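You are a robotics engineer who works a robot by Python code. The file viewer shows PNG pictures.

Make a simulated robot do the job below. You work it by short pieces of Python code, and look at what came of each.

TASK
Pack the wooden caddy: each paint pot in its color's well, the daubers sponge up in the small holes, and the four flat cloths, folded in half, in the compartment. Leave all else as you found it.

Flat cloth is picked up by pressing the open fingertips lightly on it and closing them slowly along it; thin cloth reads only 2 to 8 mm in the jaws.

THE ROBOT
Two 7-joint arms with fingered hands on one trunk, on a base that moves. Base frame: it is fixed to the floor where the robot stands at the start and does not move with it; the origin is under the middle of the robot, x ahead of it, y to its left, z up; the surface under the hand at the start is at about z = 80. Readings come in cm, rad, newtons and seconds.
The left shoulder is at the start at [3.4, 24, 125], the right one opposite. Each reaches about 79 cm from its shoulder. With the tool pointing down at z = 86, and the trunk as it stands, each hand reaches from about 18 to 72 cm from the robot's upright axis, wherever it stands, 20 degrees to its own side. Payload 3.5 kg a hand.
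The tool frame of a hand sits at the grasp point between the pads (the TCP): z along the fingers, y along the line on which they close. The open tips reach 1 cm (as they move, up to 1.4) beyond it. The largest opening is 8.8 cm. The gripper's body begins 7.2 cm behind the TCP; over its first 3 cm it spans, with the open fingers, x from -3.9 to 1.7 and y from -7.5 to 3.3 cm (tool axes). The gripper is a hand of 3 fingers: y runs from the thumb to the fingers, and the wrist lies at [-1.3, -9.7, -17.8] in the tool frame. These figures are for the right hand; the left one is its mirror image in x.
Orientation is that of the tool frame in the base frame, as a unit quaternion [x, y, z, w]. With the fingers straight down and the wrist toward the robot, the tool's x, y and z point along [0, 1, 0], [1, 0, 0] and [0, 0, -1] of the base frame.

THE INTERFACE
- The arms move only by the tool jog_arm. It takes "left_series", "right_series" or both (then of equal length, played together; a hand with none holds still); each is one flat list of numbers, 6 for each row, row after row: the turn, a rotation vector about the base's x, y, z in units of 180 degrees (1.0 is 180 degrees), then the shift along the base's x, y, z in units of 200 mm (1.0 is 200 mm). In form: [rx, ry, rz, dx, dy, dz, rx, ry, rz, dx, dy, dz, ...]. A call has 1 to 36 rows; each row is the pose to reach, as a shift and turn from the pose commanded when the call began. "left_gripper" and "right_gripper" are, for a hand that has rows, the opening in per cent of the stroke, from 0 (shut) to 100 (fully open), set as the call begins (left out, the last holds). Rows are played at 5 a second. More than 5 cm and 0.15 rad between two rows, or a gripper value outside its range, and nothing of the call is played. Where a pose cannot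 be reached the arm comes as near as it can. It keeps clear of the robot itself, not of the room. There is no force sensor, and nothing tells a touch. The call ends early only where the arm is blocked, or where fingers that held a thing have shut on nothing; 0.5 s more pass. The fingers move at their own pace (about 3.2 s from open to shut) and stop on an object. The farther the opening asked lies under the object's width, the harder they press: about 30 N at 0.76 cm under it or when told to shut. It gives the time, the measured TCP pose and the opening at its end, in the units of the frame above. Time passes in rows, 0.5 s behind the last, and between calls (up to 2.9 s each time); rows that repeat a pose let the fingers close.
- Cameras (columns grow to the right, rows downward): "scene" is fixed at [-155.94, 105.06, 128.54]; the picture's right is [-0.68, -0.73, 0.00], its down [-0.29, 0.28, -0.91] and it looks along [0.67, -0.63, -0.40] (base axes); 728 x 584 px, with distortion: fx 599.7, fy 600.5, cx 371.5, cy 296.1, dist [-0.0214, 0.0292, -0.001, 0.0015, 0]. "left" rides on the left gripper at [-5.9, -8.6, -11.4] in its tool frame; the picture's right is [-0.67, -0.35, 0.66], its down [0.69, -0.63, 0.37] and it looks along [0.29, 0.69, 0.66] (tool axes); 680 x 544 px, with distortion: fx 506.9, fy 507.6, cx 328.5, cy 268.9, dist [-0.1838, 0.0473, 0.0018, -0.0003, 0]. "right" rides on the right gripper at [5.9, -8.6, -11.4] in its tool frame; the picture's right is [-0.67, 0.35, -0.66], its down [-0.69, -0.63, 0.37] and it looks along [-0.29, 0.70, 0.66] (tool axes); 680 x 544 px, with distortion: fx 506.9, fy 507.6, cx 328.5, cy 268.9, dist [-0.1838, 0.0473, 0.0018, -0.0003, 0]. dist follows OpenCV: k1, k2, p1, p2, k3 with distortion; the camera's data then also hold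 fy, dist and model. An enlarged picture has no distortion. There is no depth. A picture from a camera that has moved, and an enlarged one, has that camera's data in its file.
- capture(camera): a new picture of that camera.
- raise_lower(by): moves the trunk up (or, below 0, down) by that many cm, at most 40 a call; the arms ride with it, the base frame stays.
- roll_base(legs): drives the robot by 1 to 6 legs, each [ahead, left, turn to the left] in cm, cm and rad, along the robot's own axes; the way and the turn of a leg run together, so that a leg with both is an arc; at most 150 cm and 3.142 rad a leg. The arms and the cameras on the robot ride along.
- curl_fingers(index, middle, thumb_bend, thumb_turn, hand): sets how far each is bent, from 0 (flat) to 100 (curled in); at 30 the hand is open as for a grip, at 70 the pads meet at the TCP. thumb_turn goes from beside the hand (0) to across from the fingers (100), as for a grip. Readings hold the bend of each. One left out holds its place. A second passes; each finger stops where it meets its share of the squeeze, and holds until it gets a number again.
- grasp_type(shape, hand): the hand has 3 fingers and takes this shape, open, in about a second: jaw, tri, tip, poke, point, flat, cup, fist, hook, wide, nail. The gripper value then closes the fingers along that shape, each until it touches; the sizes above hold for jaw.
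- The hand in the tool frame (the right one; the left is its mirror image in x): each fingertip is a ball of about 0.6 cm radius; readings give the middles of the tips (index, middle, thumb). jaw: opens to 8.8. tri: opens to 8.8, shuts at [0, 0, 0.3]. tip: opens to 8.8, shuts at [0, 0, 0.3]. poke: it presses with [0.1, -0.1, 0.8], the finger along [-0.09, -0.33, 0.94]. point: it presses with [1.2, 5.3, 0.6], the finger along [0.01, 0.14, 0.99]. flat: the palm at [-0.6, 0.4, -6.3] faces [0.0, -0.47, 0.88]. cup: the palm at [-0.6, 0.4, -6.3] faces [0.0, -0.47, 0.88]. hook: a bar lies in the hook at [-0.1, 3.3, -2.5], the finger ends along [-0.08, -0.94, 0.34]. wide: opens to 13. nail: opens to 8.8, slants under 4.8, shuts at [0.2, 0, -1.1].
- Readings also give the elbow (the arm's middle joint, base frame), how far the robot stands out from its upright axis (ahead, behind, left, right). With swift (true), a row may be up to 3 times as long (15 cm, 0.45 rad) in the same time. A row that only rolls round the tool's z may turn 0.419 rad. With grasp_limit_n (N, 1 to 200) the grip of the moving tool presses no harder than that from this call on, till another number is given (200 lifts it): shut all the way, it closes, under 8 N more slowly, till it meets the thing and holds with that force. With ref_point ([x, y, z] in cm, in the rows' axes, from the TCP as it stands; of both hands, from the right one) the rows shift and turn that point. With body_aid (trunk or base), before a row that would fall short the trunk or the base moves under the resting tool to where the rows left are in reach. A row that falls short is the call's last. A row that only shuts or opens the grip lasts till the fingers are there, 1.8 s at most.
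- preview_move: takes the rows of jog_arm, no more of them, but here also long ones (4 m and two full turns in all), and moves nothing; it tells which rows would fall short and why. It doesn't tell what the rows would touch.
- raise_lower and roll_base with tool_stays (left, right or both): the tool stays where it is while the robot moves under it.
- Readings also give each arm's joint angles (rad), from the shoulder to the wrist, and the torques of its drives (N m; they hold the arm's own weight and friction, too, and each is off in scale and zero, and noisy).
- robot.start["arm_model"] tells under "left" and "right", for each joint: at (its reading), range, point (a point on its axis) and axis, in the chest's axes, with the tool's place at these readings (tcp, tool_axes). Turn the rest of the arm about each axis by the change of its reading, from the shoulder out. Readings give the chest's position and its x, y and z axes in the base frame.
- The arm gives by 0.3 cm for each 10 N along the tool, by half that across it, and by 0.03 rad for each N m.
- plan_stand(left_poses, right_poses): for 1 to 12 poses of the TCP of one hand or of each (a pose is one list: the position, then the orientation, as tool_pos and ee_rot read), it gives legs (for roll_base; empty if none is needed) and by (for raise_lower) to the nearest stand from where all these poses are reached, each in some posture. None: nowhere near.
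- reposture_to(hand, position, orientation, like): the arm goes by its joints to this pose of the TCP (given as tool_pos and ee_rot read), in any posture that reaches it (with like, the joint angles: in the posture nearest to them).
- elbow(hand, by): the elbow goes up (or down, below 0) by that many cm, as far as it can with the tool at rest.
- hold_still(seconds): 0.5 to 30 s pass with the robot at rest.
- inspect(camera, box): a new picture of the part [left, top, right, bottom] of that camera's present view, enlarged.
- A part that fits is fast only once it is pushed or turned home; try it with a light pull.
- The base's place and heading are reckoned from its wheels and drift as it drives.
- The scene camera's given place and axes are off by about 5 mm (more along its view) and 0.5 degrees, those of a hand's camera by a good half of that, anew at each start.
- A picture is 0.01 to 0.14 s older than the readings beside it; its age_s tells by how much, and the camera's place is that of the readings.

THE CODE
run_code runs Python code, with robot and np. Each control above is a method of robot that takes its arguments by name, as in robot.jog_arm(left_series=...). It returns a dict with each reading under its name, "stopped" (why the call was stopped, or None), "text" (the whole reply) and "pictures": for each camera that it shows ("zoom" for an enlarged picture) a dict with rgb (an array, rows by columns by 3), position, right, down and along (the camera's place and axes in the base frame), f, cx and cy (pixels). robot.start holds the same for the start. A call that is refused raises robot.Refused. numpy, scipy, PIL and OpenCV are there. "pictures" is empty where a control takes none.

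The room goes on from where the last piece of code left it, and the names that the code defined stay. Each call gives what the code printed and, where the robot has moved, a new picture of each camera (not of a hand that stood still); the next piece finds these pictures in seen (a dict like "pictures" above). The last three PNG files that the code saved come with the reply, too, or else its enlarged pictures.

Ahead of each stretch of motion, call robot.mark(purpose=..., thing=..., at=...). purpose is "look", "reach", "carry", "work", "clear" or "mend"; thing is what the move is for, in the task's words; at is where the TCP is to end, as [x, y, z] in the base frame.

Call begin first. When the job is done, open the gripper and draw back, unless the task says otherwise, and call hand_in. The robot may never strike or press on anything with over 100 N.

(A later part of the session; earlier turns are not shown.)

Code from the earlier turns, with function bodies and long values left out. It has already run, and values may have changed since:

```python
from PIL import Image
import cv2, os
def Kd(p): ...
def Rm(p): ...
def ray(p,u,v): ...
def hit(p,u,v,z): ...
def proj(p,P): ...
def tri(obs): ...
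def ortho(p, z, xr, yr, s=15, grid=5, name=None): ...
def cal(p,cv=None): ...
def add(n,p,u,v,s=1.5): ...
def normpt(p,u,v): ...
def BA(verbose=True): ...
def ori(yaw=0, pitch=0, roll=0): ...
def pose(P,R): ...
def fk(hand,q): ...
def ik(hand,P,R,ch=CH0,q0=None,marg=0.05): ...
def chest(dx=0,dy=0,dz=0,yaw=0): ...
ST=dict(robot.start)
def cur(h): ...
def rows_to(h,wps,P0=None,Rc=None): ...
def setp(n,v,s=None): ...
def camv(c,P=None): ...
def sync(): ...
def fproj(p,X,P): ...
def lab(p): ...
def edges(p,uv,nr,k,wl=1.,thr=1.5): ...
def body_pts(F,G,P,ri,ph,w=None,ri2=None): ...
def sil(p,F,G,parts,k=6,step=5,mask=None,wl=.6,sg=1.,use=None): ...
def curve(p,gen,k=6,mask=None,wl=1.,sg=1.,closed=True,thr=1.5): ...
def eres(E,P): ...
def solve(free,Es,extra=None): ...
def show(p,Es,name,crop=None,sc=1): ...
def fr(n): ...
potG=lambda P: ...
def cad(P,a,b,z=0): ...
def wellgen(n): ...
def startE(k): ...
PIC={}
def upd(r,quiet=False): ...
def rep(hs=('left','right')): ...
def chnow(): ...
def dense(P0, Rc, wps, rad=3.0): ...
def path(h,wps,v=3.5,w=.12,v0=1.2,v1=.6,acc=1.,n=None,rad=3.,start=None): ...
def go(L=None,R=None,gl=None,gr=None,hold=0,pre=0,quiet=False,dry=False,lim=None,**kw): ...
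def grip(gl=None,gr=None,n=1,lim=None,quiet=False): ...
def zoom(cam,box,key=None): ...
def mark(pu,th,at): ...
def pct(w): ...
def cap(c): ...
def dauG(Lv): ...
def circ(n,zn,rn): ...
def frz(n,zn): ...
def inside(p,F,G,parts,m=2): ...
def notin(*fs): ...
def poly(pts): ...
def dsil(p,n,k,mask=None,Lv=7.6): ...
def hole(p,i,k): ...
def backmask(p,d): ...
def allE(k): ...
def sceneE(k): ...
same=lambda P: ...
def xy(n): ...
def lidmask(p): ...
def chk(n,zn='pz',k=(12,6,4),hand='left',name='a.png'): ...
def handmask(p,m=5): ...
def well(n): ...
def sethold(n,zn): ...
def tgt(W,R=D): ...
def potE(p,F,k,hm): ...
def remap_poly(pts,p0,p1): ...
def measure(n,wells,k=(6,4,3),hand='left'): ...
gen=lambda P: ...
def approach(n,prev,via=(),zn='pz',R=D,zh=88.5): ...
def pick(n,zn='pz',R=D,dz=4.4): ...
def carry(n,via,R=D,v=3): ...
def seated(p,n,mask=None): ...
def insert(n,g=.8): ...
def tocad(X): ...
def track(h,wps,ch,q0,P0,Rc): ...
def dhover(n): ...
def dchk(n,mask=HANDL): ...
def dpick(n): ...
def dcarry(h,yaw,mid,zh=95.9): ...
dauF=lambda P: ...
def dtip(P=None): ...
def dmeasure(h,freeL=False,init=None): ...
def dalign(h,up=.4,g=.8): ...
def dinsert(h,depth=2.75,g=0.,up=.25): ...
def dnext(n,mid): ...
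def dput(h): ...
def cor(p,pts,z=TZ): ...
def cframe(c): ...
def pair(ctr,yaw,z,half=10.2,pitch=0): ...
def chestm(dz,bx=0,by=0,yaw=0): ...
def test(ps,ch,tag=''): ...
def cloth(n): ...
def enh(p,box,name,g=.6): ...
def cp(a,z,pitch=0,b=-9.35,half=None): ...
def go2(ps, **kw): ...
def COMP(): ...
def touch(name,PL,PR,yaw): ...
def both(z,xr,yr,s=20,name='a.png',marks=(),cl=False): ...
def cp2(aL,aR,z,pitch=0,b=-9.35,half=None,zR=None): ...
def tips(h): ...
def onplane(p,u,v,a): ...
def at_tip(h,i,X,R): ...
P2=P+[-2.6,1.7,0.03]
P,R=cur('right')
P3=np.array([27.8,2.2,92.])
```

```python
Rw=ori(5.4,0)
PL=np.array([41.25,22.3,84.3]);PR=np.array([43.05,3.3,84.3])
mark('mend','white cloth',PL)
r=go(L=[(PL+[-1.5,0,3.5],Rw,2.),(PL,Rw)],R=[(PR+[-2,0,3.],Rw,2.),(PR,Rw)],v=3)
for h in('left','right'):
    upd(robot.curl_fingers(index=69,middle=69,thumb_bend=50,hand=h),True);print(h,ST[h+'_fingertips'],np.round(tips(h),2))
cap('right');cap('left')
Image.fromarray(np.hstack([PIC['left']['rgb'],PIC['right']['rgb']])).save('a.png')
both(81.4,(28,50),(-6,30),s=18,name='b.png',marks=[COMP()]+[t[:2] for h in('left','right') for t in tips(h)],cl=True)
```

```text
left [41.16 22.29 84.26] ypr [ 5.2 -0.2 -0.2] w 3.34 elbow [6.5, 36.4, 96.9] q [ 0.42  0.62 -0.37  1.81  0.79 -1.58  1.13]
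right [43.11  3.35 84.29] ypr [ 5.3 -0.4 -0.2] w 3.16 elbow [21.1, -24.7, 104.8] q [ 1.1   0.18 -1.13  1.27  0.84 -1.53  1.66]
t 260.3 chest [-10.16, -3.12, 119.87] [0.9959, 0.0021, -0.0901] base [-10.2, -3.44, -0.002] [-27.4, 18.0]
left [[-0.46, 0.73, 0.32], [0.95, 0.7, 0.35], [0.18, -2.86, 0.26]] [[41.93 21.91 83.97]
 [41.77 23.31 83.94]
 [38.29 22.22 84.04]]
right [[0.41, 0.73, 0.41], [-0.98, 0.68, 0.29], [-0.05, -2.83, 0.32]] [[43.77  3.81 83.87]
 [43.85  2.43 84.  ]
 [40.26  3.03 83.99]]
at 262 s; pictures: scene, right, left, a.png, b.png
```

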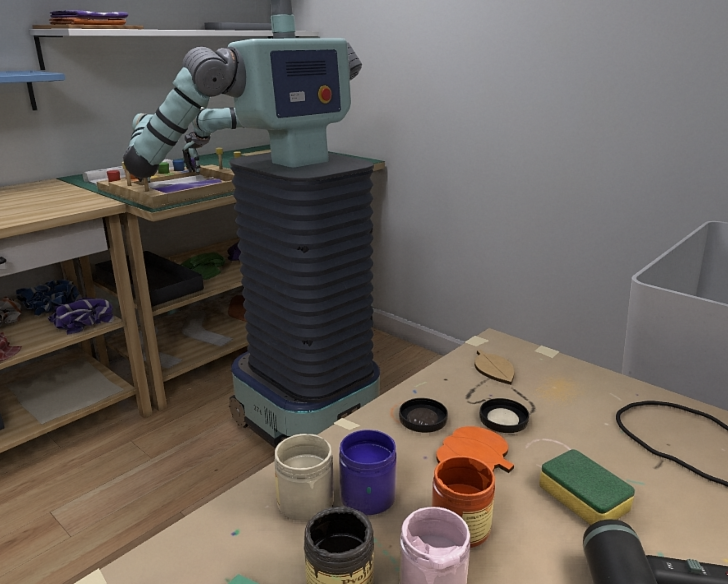

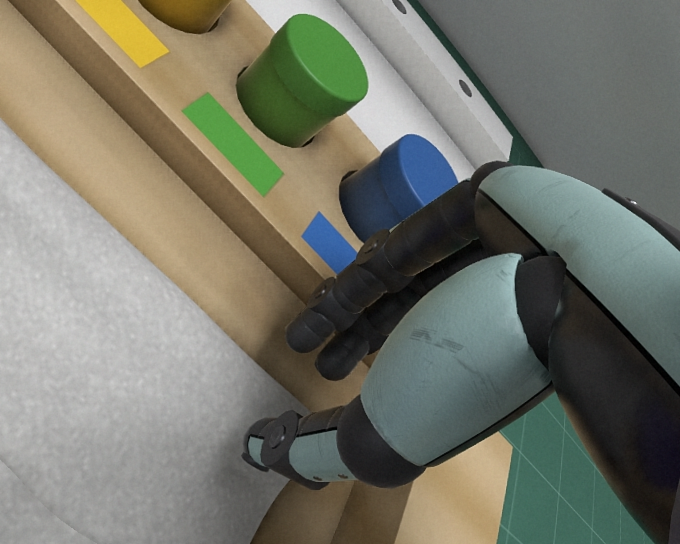

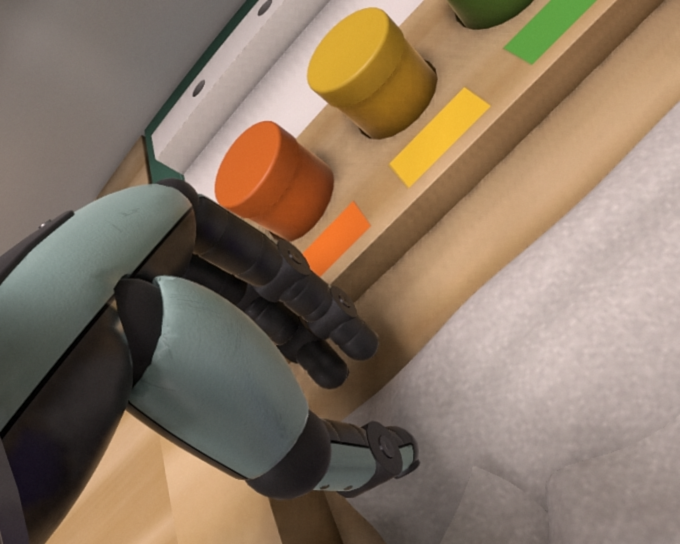

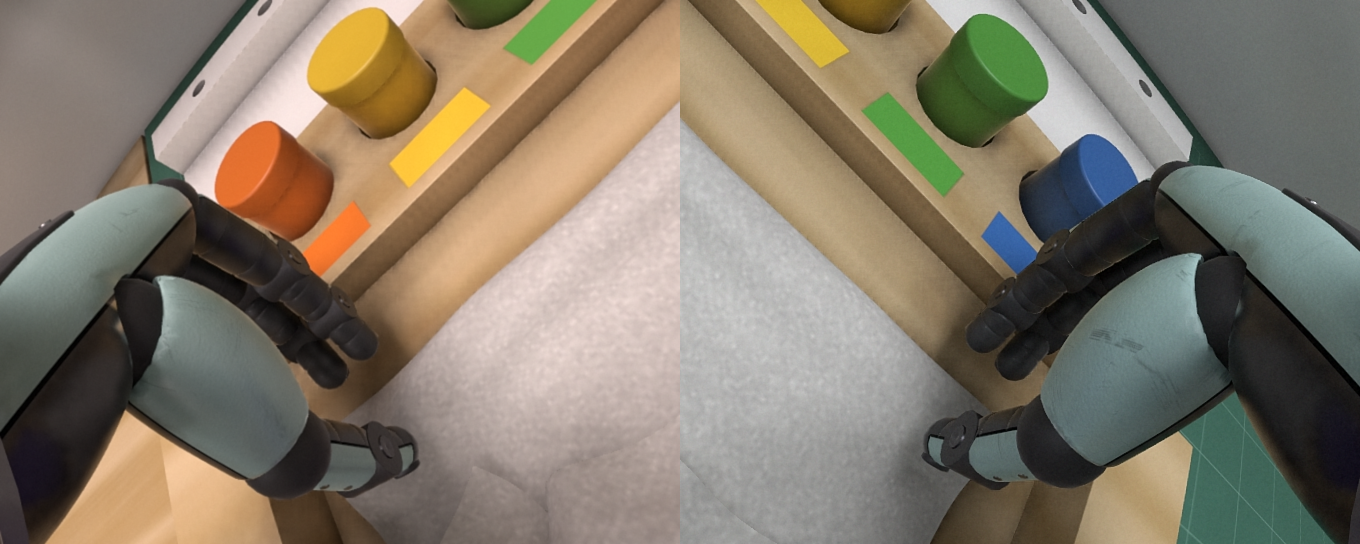

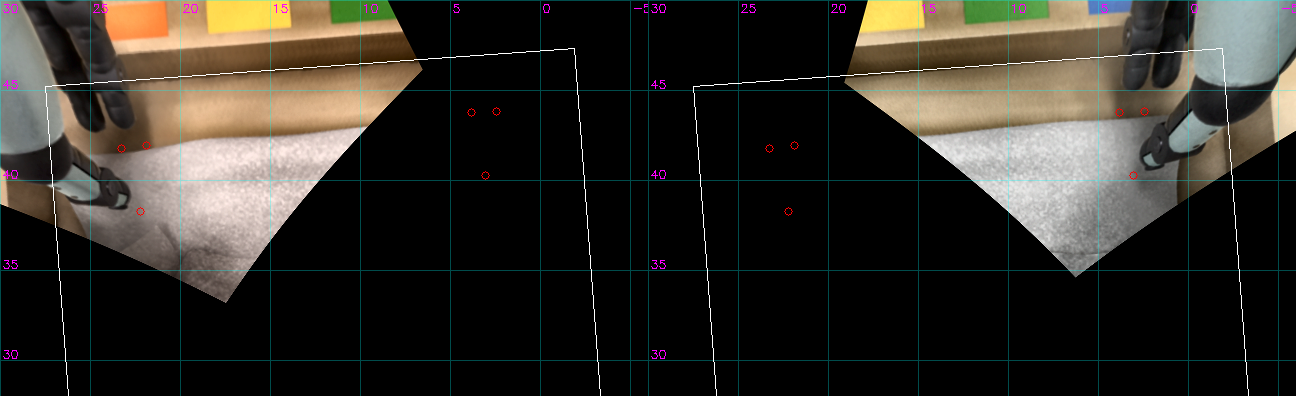

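```python
PL=np.array([41.5,22.45,81.98]);PR=np.array([43.3,3.3,81.98])
mark('mend','white cloth',PL)
r=go(L=[(PL,Rw)],R=[(PR,Rw)],v=1.2,v1=.2,acc=.35)
for h in('left','right'):
    upd(robot.curl_fingers(thumb_bend=63,hand=h),True);print(h,cur(h)[0],ST[h+'_fingertips'],np.round(tips(h),2))
cap('right');cap('left')
both(81.4,(28,50),(-6,30),s=18,name='b.png',marks=[COMP()]+[t[:2] for h in('left','right') for t in tips(h)],cl=True)
```

```text
left [41.51 22.41 82.08] ypr [5.3 0.1 0.2] w 2.12 elbow [6.3, 36.0, 96.6] q [ 0.41  0.61 -0.4   1.74  0.73 -1.48  1.1 ]
right [43.25  3.34 82.12] ypr [ 5.3  0.2 -0.2] w 2.1 elbow [20.6, -24.3, 104.1] q [ 1.08  0.16 -1.16  1.21  0.78 -1.45  1.65]
t 263.4 chest [-10.25, -3.15, 119.88] [0.996, 0.0021, -0.0892] base [-10.2, -3.44, -0.002] [-27.4, 18.0]
left [41.5  22.39 82.13] [[-0.46, 0.73, 0.32], [0.95, 0.7, 0.35], [-0.15, -1.74, 0.28]] [[42.27 22.   81.81]
 [42.11 23.4  81.78]
 [39.78 22.08 81.85]]
right [43.22  3.34 82.18] [[0.41, 0.73, 0.41], [-0.98, 0.68, 0.29], [0.0, -1.74, 0.38]] [[43.91  3.81 81.77]
 [43.99  2.43 81.9 ]
 [41.49  3.18 81.8 ]]
at 265 s; pictures: scene, right, left, b.png
```

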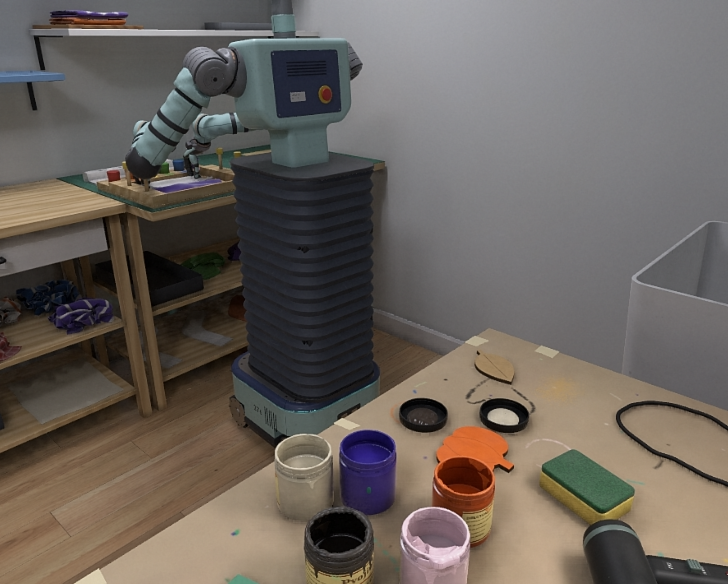

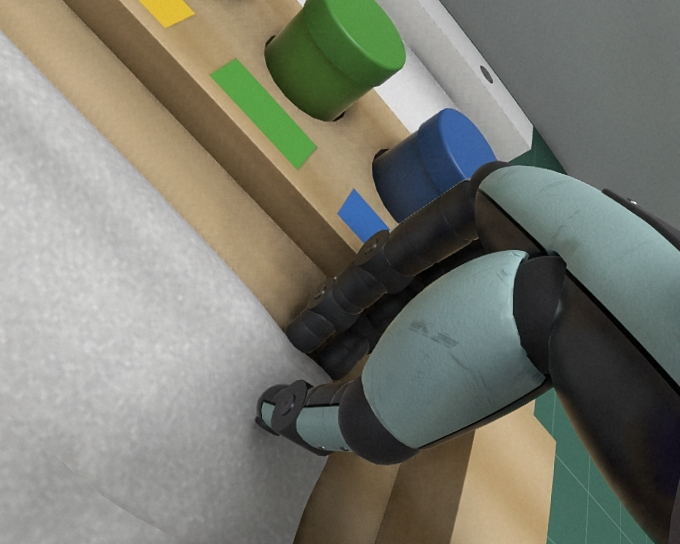

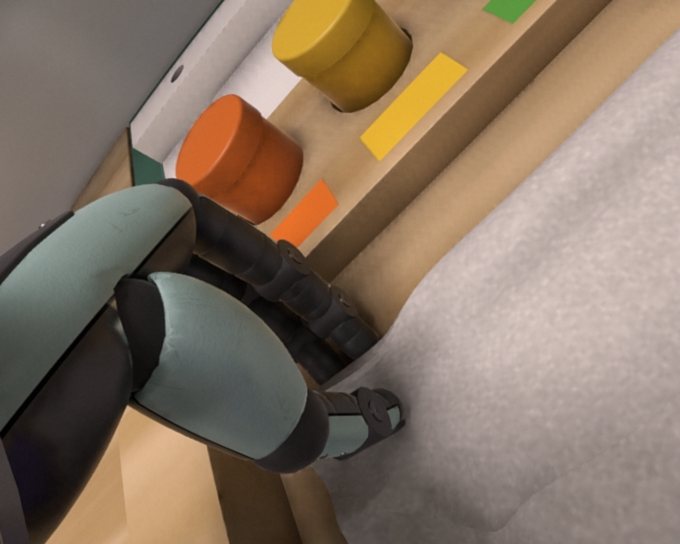

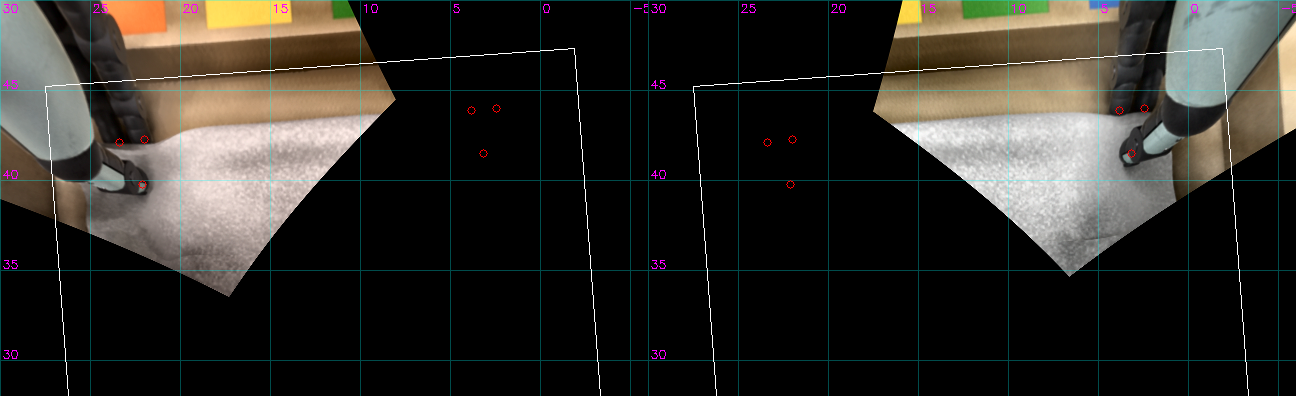

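```python
for h in('left','right'):
    upd(robot.curl_fingers(thumb_bend=78,hand=h),True);print(h,cur(h)[0],ST[h+'_gripper_width'],ST[h+'_fingertips'],np.round(tips(h),2))
cap('right');cap('left')
zl=zoom('left',[260,260,460,460]);zr=zoom('right',[210,260,410,460])
Image.fromarray(np.hstack([zl['rgb'],zr['rgb']])).save('a.png')
print([k for k in ST])
```

```text
left [41.53 22.39 82.1 ] 0.0 [[-0.42, 0.99, 0.36], [0.95, 0.7, 0.35], [-0.22, -0.17, 0.13]] [[42.56 22.06 81.74]
 [42.14 23.4  81.75]
 [41.38 22.16 81.97]]
right [43.26  3.36 82.09] 0.0 [[0.51, 1.03, 0.41], [-0.87, 0.86, 0.37], [0.34, -0.34, 0.11]] [[44.24  3.96 81.68]
 [44.2   2.57 81.73]
 [42.89  3.67 81.98]]
['stopped', 'text', 'time_s', 'left_tool_pos', 'left_ee_rot', 'left_gripper_width', 'left_shape', 'left_bend', 'left_fingertips', 'left_joint angles', 'left_joint torques', 'left_elbow', 'right_tool_pos', 'right_ee_rot', 'right_gripper_width', 'right_shape', 'right_bend', 'right_fingertips', 'right_joint angles', 'right_joint torques', 'right_elbow', 'trunk travel left (down, up)', 'robot x, y, heading', 'stands out', 'chest position', 'chest axes', 'pictures', 'arm_model', "left joints allow a turn about the tool's z of", "right joints allow a turn about the tool's z of", 'stopped in row 4 (left hand)', 'stopped in row 1 (left hand)']
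at 268 s; pictures: scene, right, left, a.png
```

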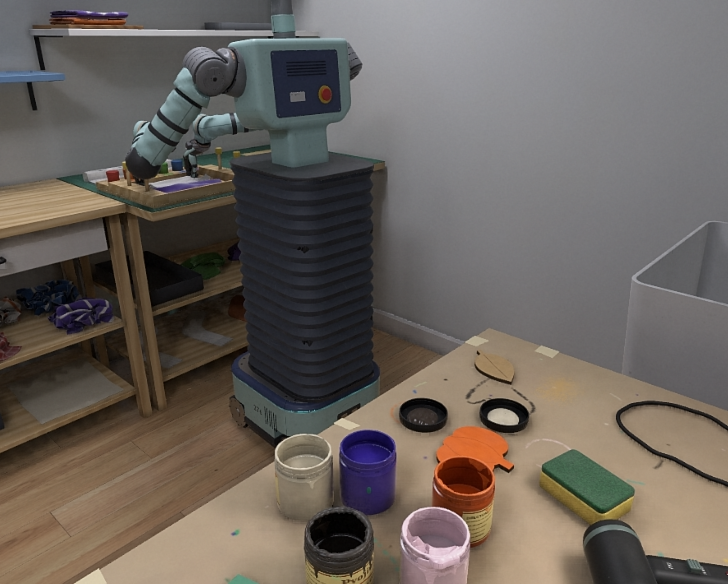

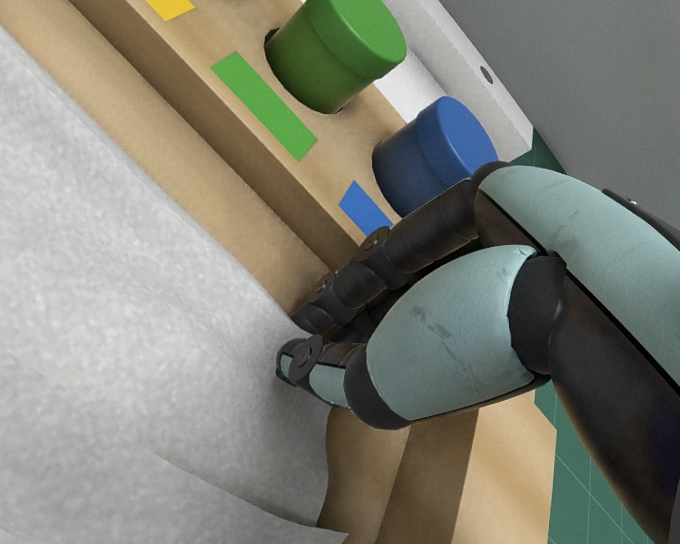

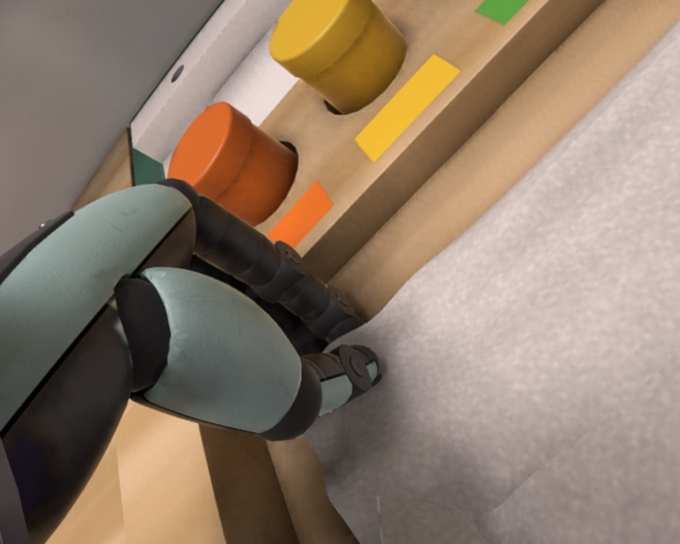

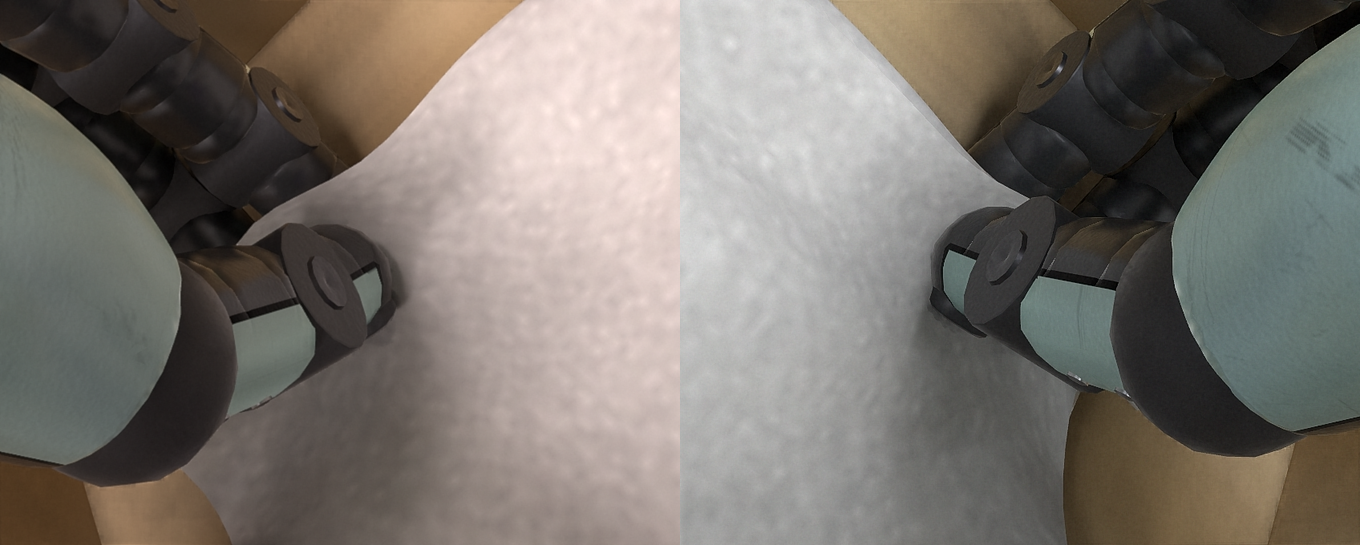

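```python
print(tocad(cur('left')[0]),tocad(cur('right')[0]))
HALF=9.6
T=cp(-4.5,97.5,8,-9.3)
mark('mend','white cloth',T[0][0])
r=go2([(cp(-9.2,87,0,-9.1),2.),(T,0)],v=2.0,v0=.4,acc=.5)
cap('right');cap('left');cap('scene')
z=zoom('scene',[120,110,260,220]);Image.fromarray(z['rgb']).save('c.png')
```

```text
[-9.41606493  0.53396753 82.08      ] [ -9.06156127 -18.59204688  82.09      ]
left [46.48 22.57 97.44] ypr [ 4.2  7.7 -0. ] w 0.0 elbow [12.3, 36.4, 101.0] q [ 0.64  0.66 -0.26  1.85  0.96 -1.78  1.16]
right [47.85  3.32 97.39] ypr [4.5 7.8 0. ] w 0.0 elbow [23.9, -25.0, 110.3] q [ 1.28  0.25 -1.    1.36  0.93 -1.69  1.67]
t 270.4 chest [-10.11, -3.13, 119.82] [0.9959, 0.0021, -0.0908] base [-10.2, -3.44, -0.002] [-27.4, 18.0]
at 271 s; pictures: scene, right, left, c.png
```

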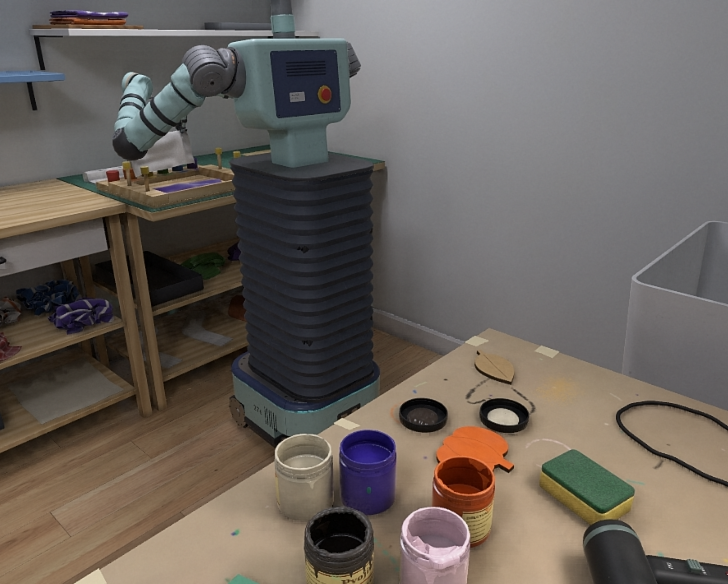

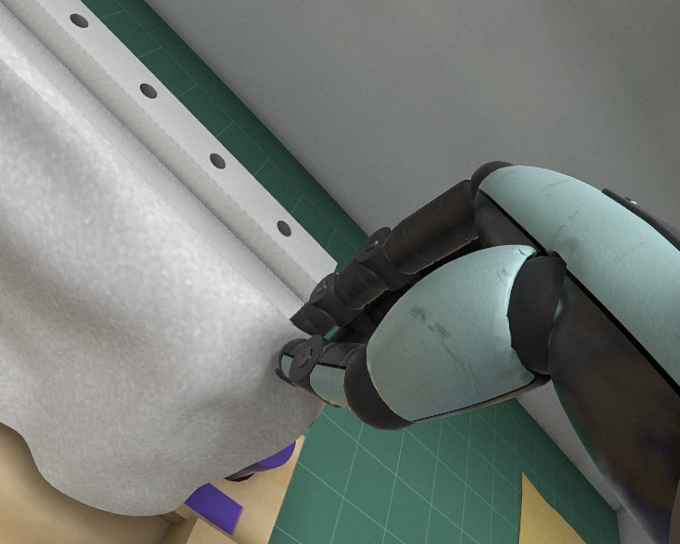

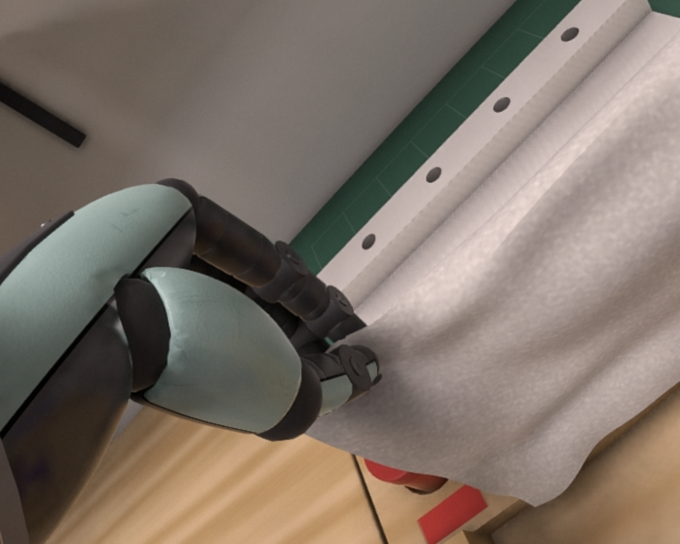

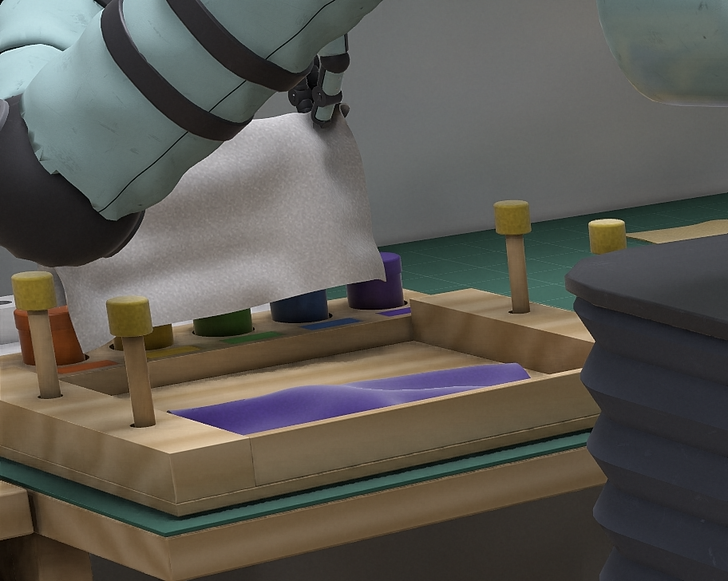

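```python
zs=z
try:
    for s_,(h,uv) in [((88,353),('left',(533,505))),((386,280),('right',(170,514)))]:
        X=tri([(cal(zs),*s_),(cal(PIC[h]),*uv)]);print(X)
except Exception as e: print(e)
enh('scene',[130,125,210,185],'a.png')
zr=zoom('right',[0,380,330,544]);Image.fromarray(zr['rgb']).save('b.png')
```

```text
(array([44.32988207, 23.56691683, 84.44445807]), [0.25, 0.25])
(array([46.44944718,  0.51290872, 85.80197706]), [0.16, 0.16])
at 272 s; pictures: a.png, b.png
```

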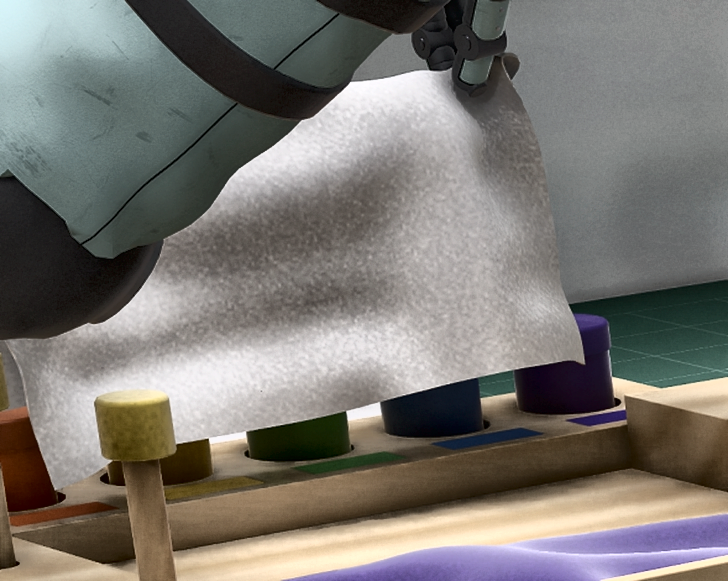

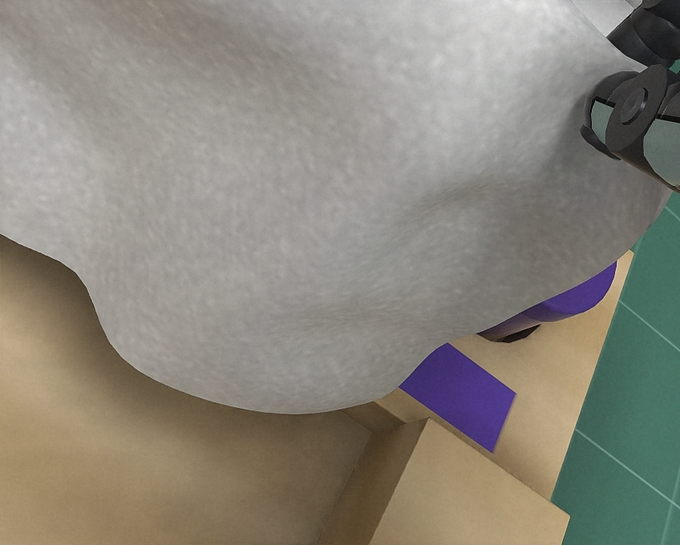

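```python
b=-9.3
way=[(cp(-2,100.6,14,b),2.),(cp(5.5,100.3,18,b),1.5),(cp(5.3,97.9,20,b),1.5),(cp(0.5,96,20,b),2.),(cp(-4,93.6,22,b),2.),(cp(-9,90.4,25,b),2.),(cp(-14,86.6,28,b),2.),(cp(-18,83.6,28,b),0)]
mark('mend','white cloth',way[-1][0][0][0])
r=go2(way,v=1.7,v0=.5,v1=.4,acc=.5)
cap('right');cap('left');cap('scene')
both(81.4,(25,52),(-6,30),s=18,name='b.png',marks=[COMP()],cl=True)
z=zoom('scene',[120,120,260,220]);Image.fromarray(z['rgb']).save('c.png')
```

```text
left [32.92 21.48 83.6 ] ypr [ 4.3 28.  -0.1] w 0.0 elbow [-8.5, 36.7, 93.9] q [-0.07  0.59 -0.42  2.13 -0.11 -1.01  1.23]
right [34.3   2.39 83.57] ypr [ 3.9 27.8  0.3] w 0.0 elbow [15.1, -28.8, 97.5] q [ 0.8   0.24 -1.35  1.7   0.15 -1.79  2.11]
t 277.2 chest [-10.31, -3.15, 119.83] [0.996, 0.0021, -0.089] base [-10.2, -3.44, -0.002] [-27.4, 18.0]
at 277 s; pictures: scene, right, left, b.png, c.png
```

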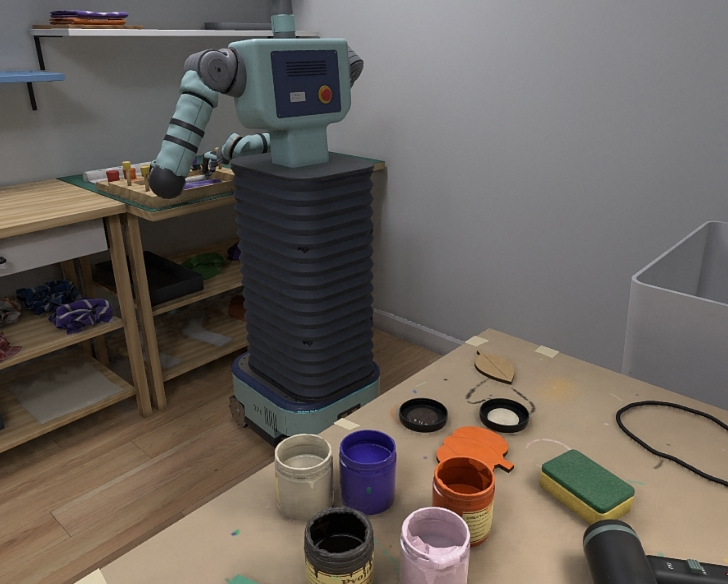

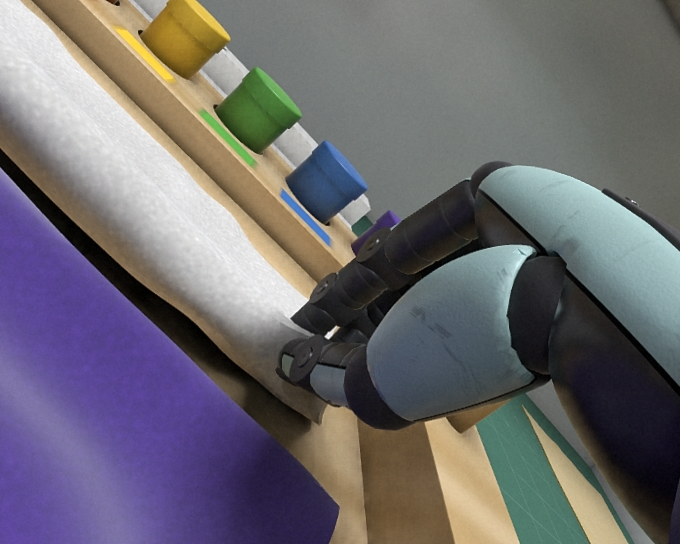

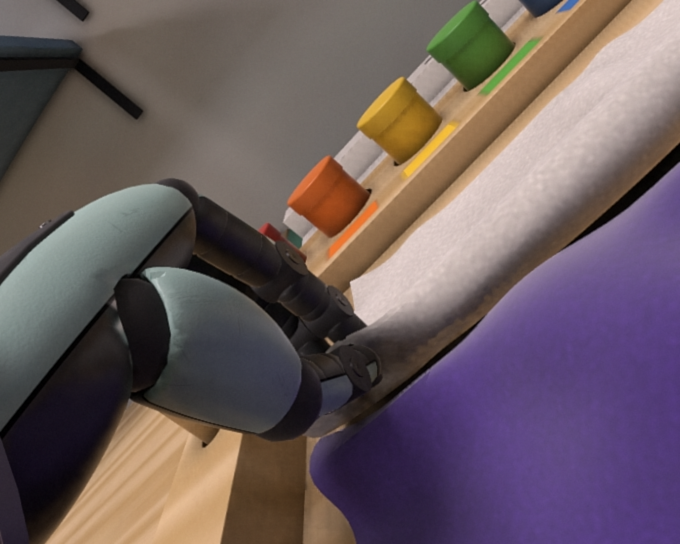

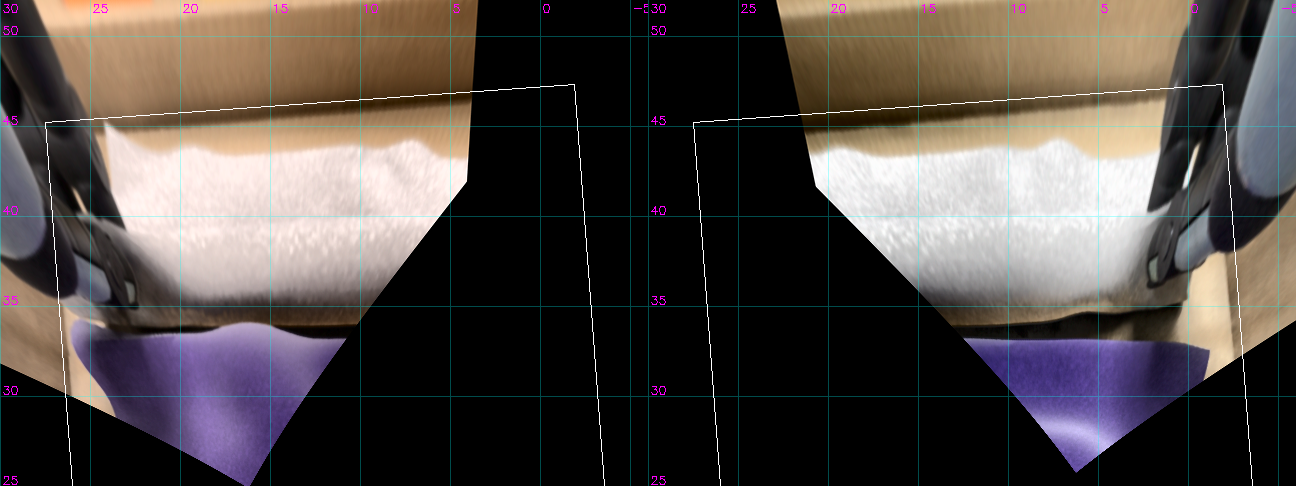

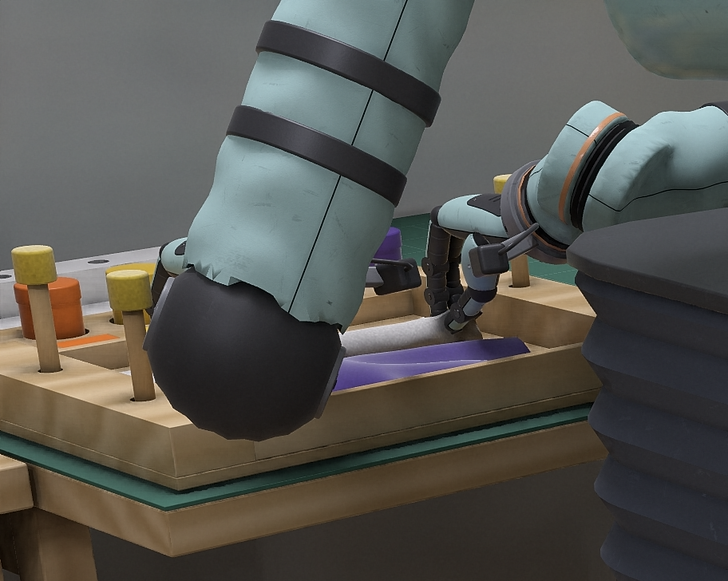

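```python
enh('left',[320,170,500,340],'a.png');enh('right',[150,160,360,350],'b.png');enh('left',[450,20,680,230],'c.png')
```

```text
at 277 s; pictures: a.png, b.png, c.png
```

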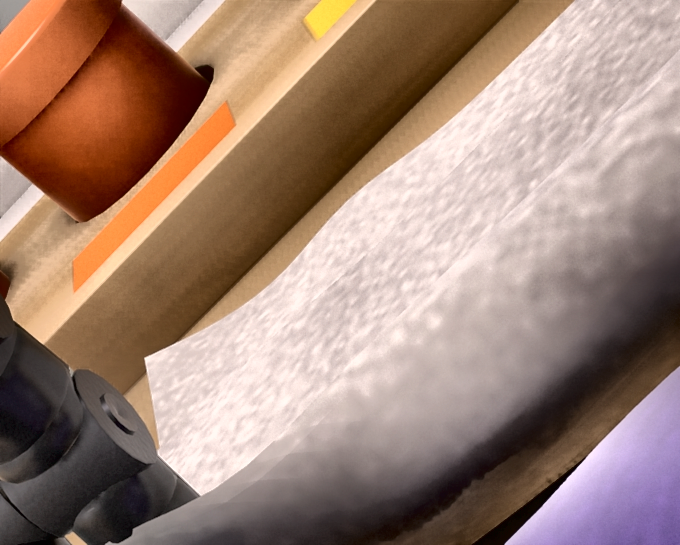

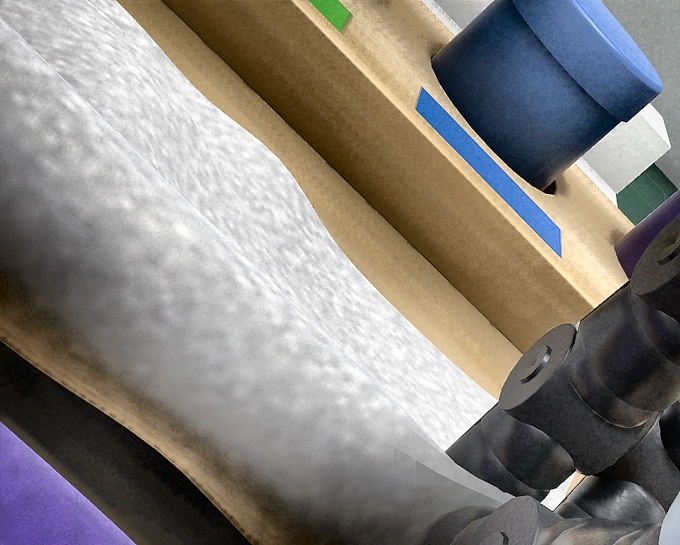

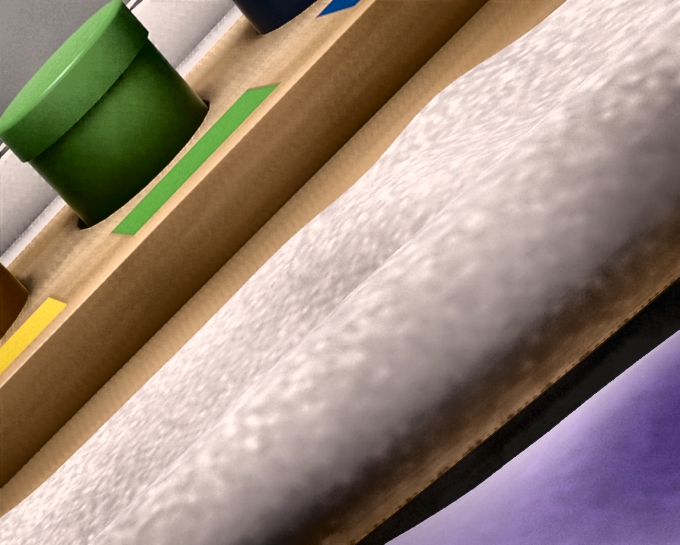

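```python
T=cp(-18.9,82.8,30,b)
mark('mend','white cloth',T[0][0])
go2([(T,0)],v=.8,v0=.4,v1=.3,quiet=True)
T2=cp(-21,96,5,b)
mark('clear','white cloth',T2[0][0])
go2([(cp(-19.0,83.05,30,b),0)],gl=pct(2.8),gr=pct(2.8),n=4,quiet=True)
go2([(cp(-20.2,85.2,28,b),1.),(cp(-21,90,18,b),2.),(T2,0)],v=2.5,v0=.5)
cap('right');cap('left');cap('scene')
both(81.4,(15,50),(-6,30),s=18,name='b.png',marks=[COMP()],cl=True)
z=zoom('scene',[120,120,260,220]);Image.fromarray(z['rgb']).save('c.png')
```

```text
left [29.95 21.35 95.98] ypr [4.2 4.8 0.1] w 2.77 elbow [1.7, 35.3, 94.2] q [ 0.25  0.53 -0.12  2.45  1.09 -2.24  1.38]
right [31.41  2.24 95.98] ypr [3.7 4.9 0.2] w 2.78 elbow [13.2, -22.2, 96.3] q [ 0.73 -0.01 -0.78  1.95  0.82 -2.46  1.84]
t 281.5 chest [-10.26, -3.13, 119.8] [0.996, 0.0021, -0.0897] base [-10.2, -3.44, -0.002] [-27.4, 18.0]
at 282 s; pictures: scene, right, left, b.png, c.png
```

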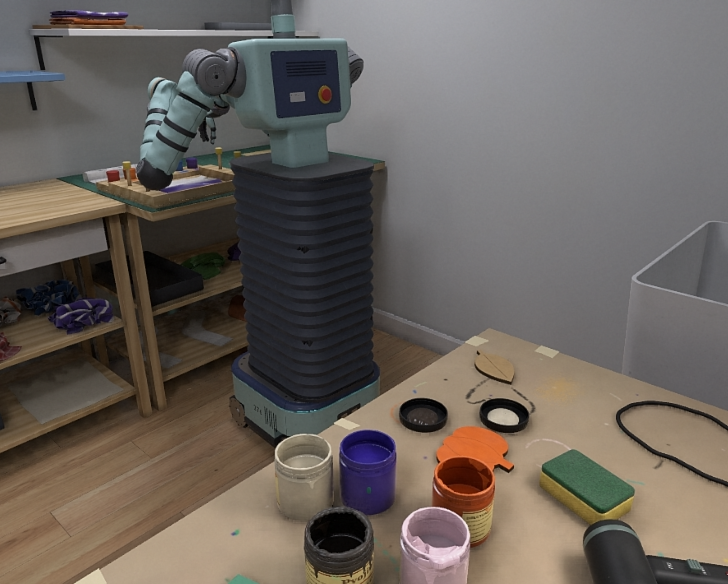

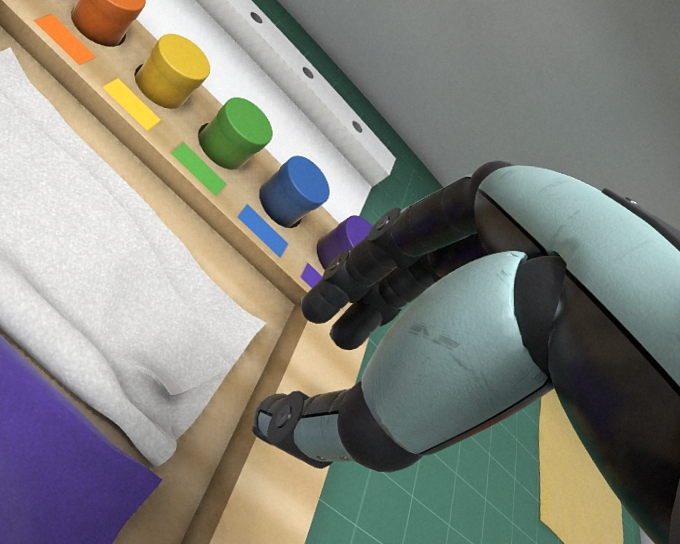

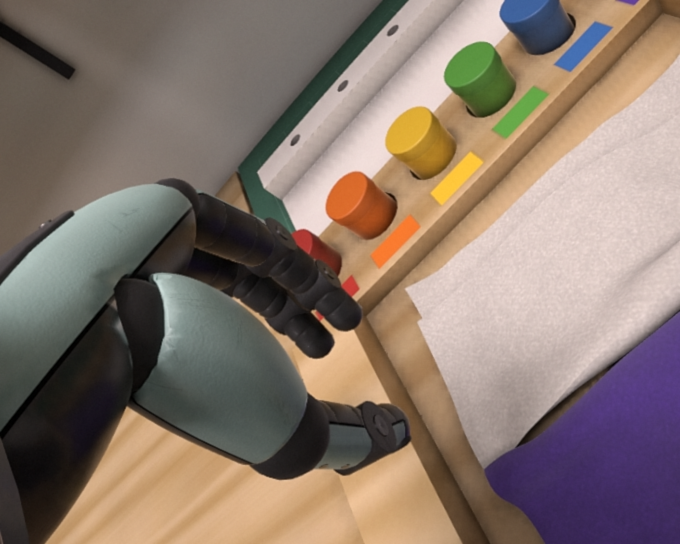

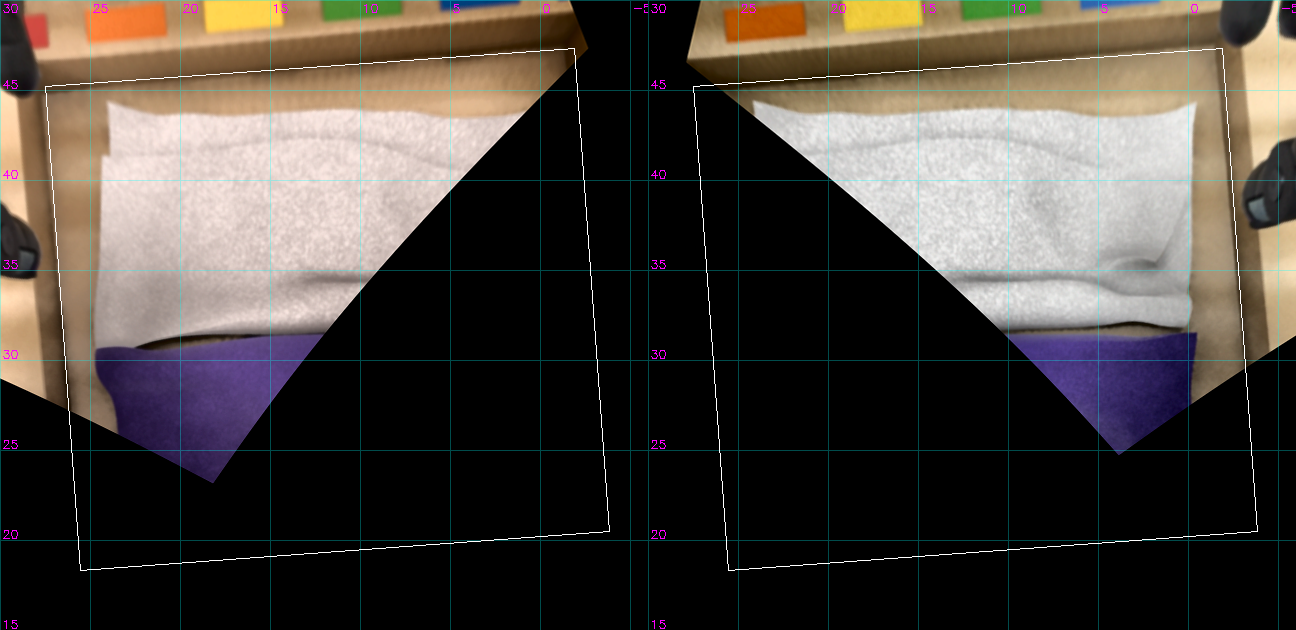

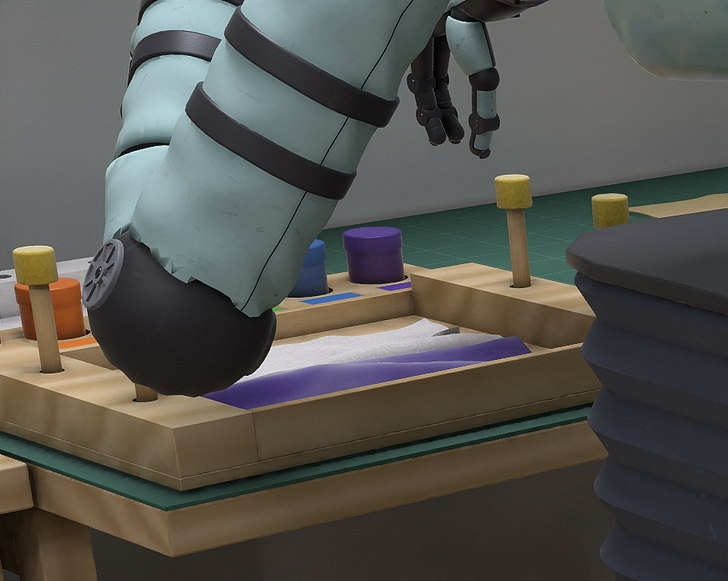

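```python
enh('right',[80,260,300,480],'a.png');enh('left',[380,230,600,480],'b.png')
zr=zoom('right',[60,220,300,480]);q=cal(zr)
l=cv2.cvtColor(zr['rgb'],cv2.COLOR_RGB2LAB);l[...,0]=cv2.createCLAHE(4.,(3,3)).apply(cv2.GaussianBlur(l[...,0],(0,0),1.5));q['rgb']=cv2.cvtColor(l,cv2.COLOR_LAB2RGB)
ortho(q,81.3,(28,48),(-4,16),s=35,name='c.png');
```

```text
at 282 s; pictures: a.png, b.png, c.png
```

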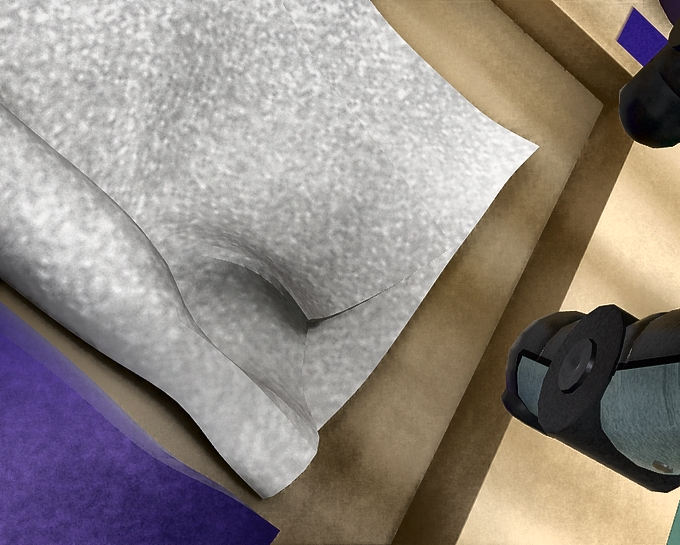

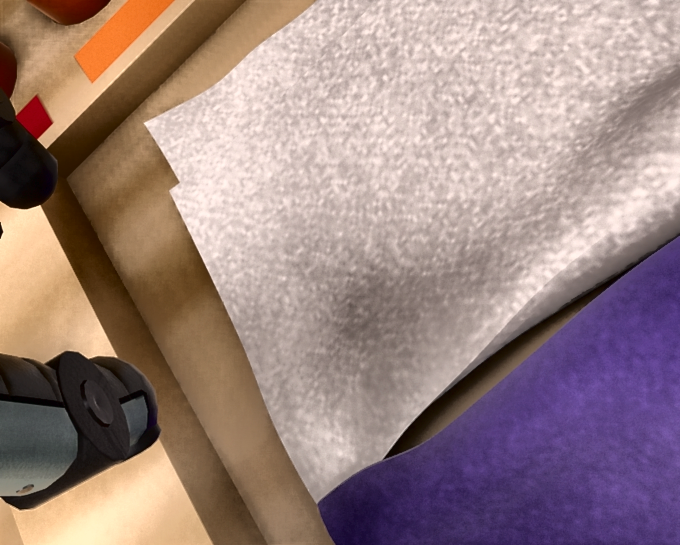

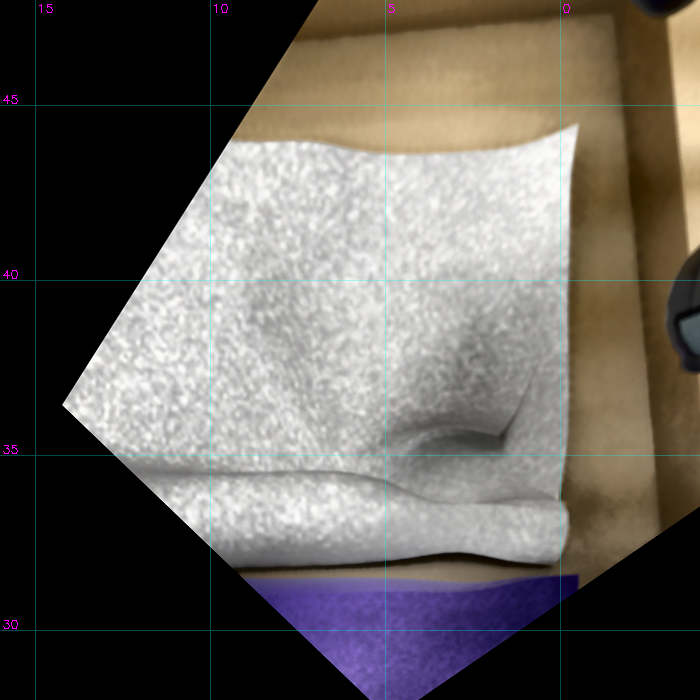

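```python
Rs=ori(3,-8)
def at_f(h,X,R): return np.array(X,float)-R.apply(np.mean(ST[h+'_fingertips'][:2],0))
PL=at_f('left',(40.2,22.3,81.7),Rs);PR=at_f('right',(38.9,2.2,81.7),Rs);print(PL,PR)
mark('mend','white cloth',PL)
r=go(L=[(PL+[-.7,0,4],Rs,2.),(PL,Rs)],R=[(PR+[-.7,0,4],Rs,2.),(PR,Rs)],v=2.6,v1=.2,acc=.45)
for h in('left','right'): print(np.round(tips(h),2))
cap('right');cap('left')
both(81.3,(28,50),(-6,30),s=18,name='b.png',marks=[COMP()]+[t[:2] for h in('left','right') for t in tips(h)],cl=True)
```

```text
[38.28632132 21.93434468 82.22877696] [36.92860269  2.29695791 82.3142612 ]
left [38.32 21.92 82.39] ypr [ 3.  -7.6 -0.1] w 2.69 elbow [5.2, 33.8, 94.7] q [ 0.37  0.5  -0.26  1.8   0.87 -1.73  1.02]
right [36.92  2.26 82.43] ypr [ 3.1 -7.7 -0. ] w 2.78 elbow [15.6, -24.3, 98.1] q [ 0.82  0.08 -0.87  1.44  0.76 -1.83  1.6 ]
t 284.0 chest [-10.33, -3.19, 119.85] [0.9961, 0.0022, -0.0887] base [-10.2, -3.44, -0.002] [-27.4, 18.0]
[[40.17 21.54 81.77]
 [40.1  22.99 81.84]
 [36.18 21.83 82.34]]
[[38.86  2.87 81.86]
 [38.95  1.48 81.86]
 [34.78  2.17 82.35]]
at 284 s; pictures: scene, right, left, b.png
```

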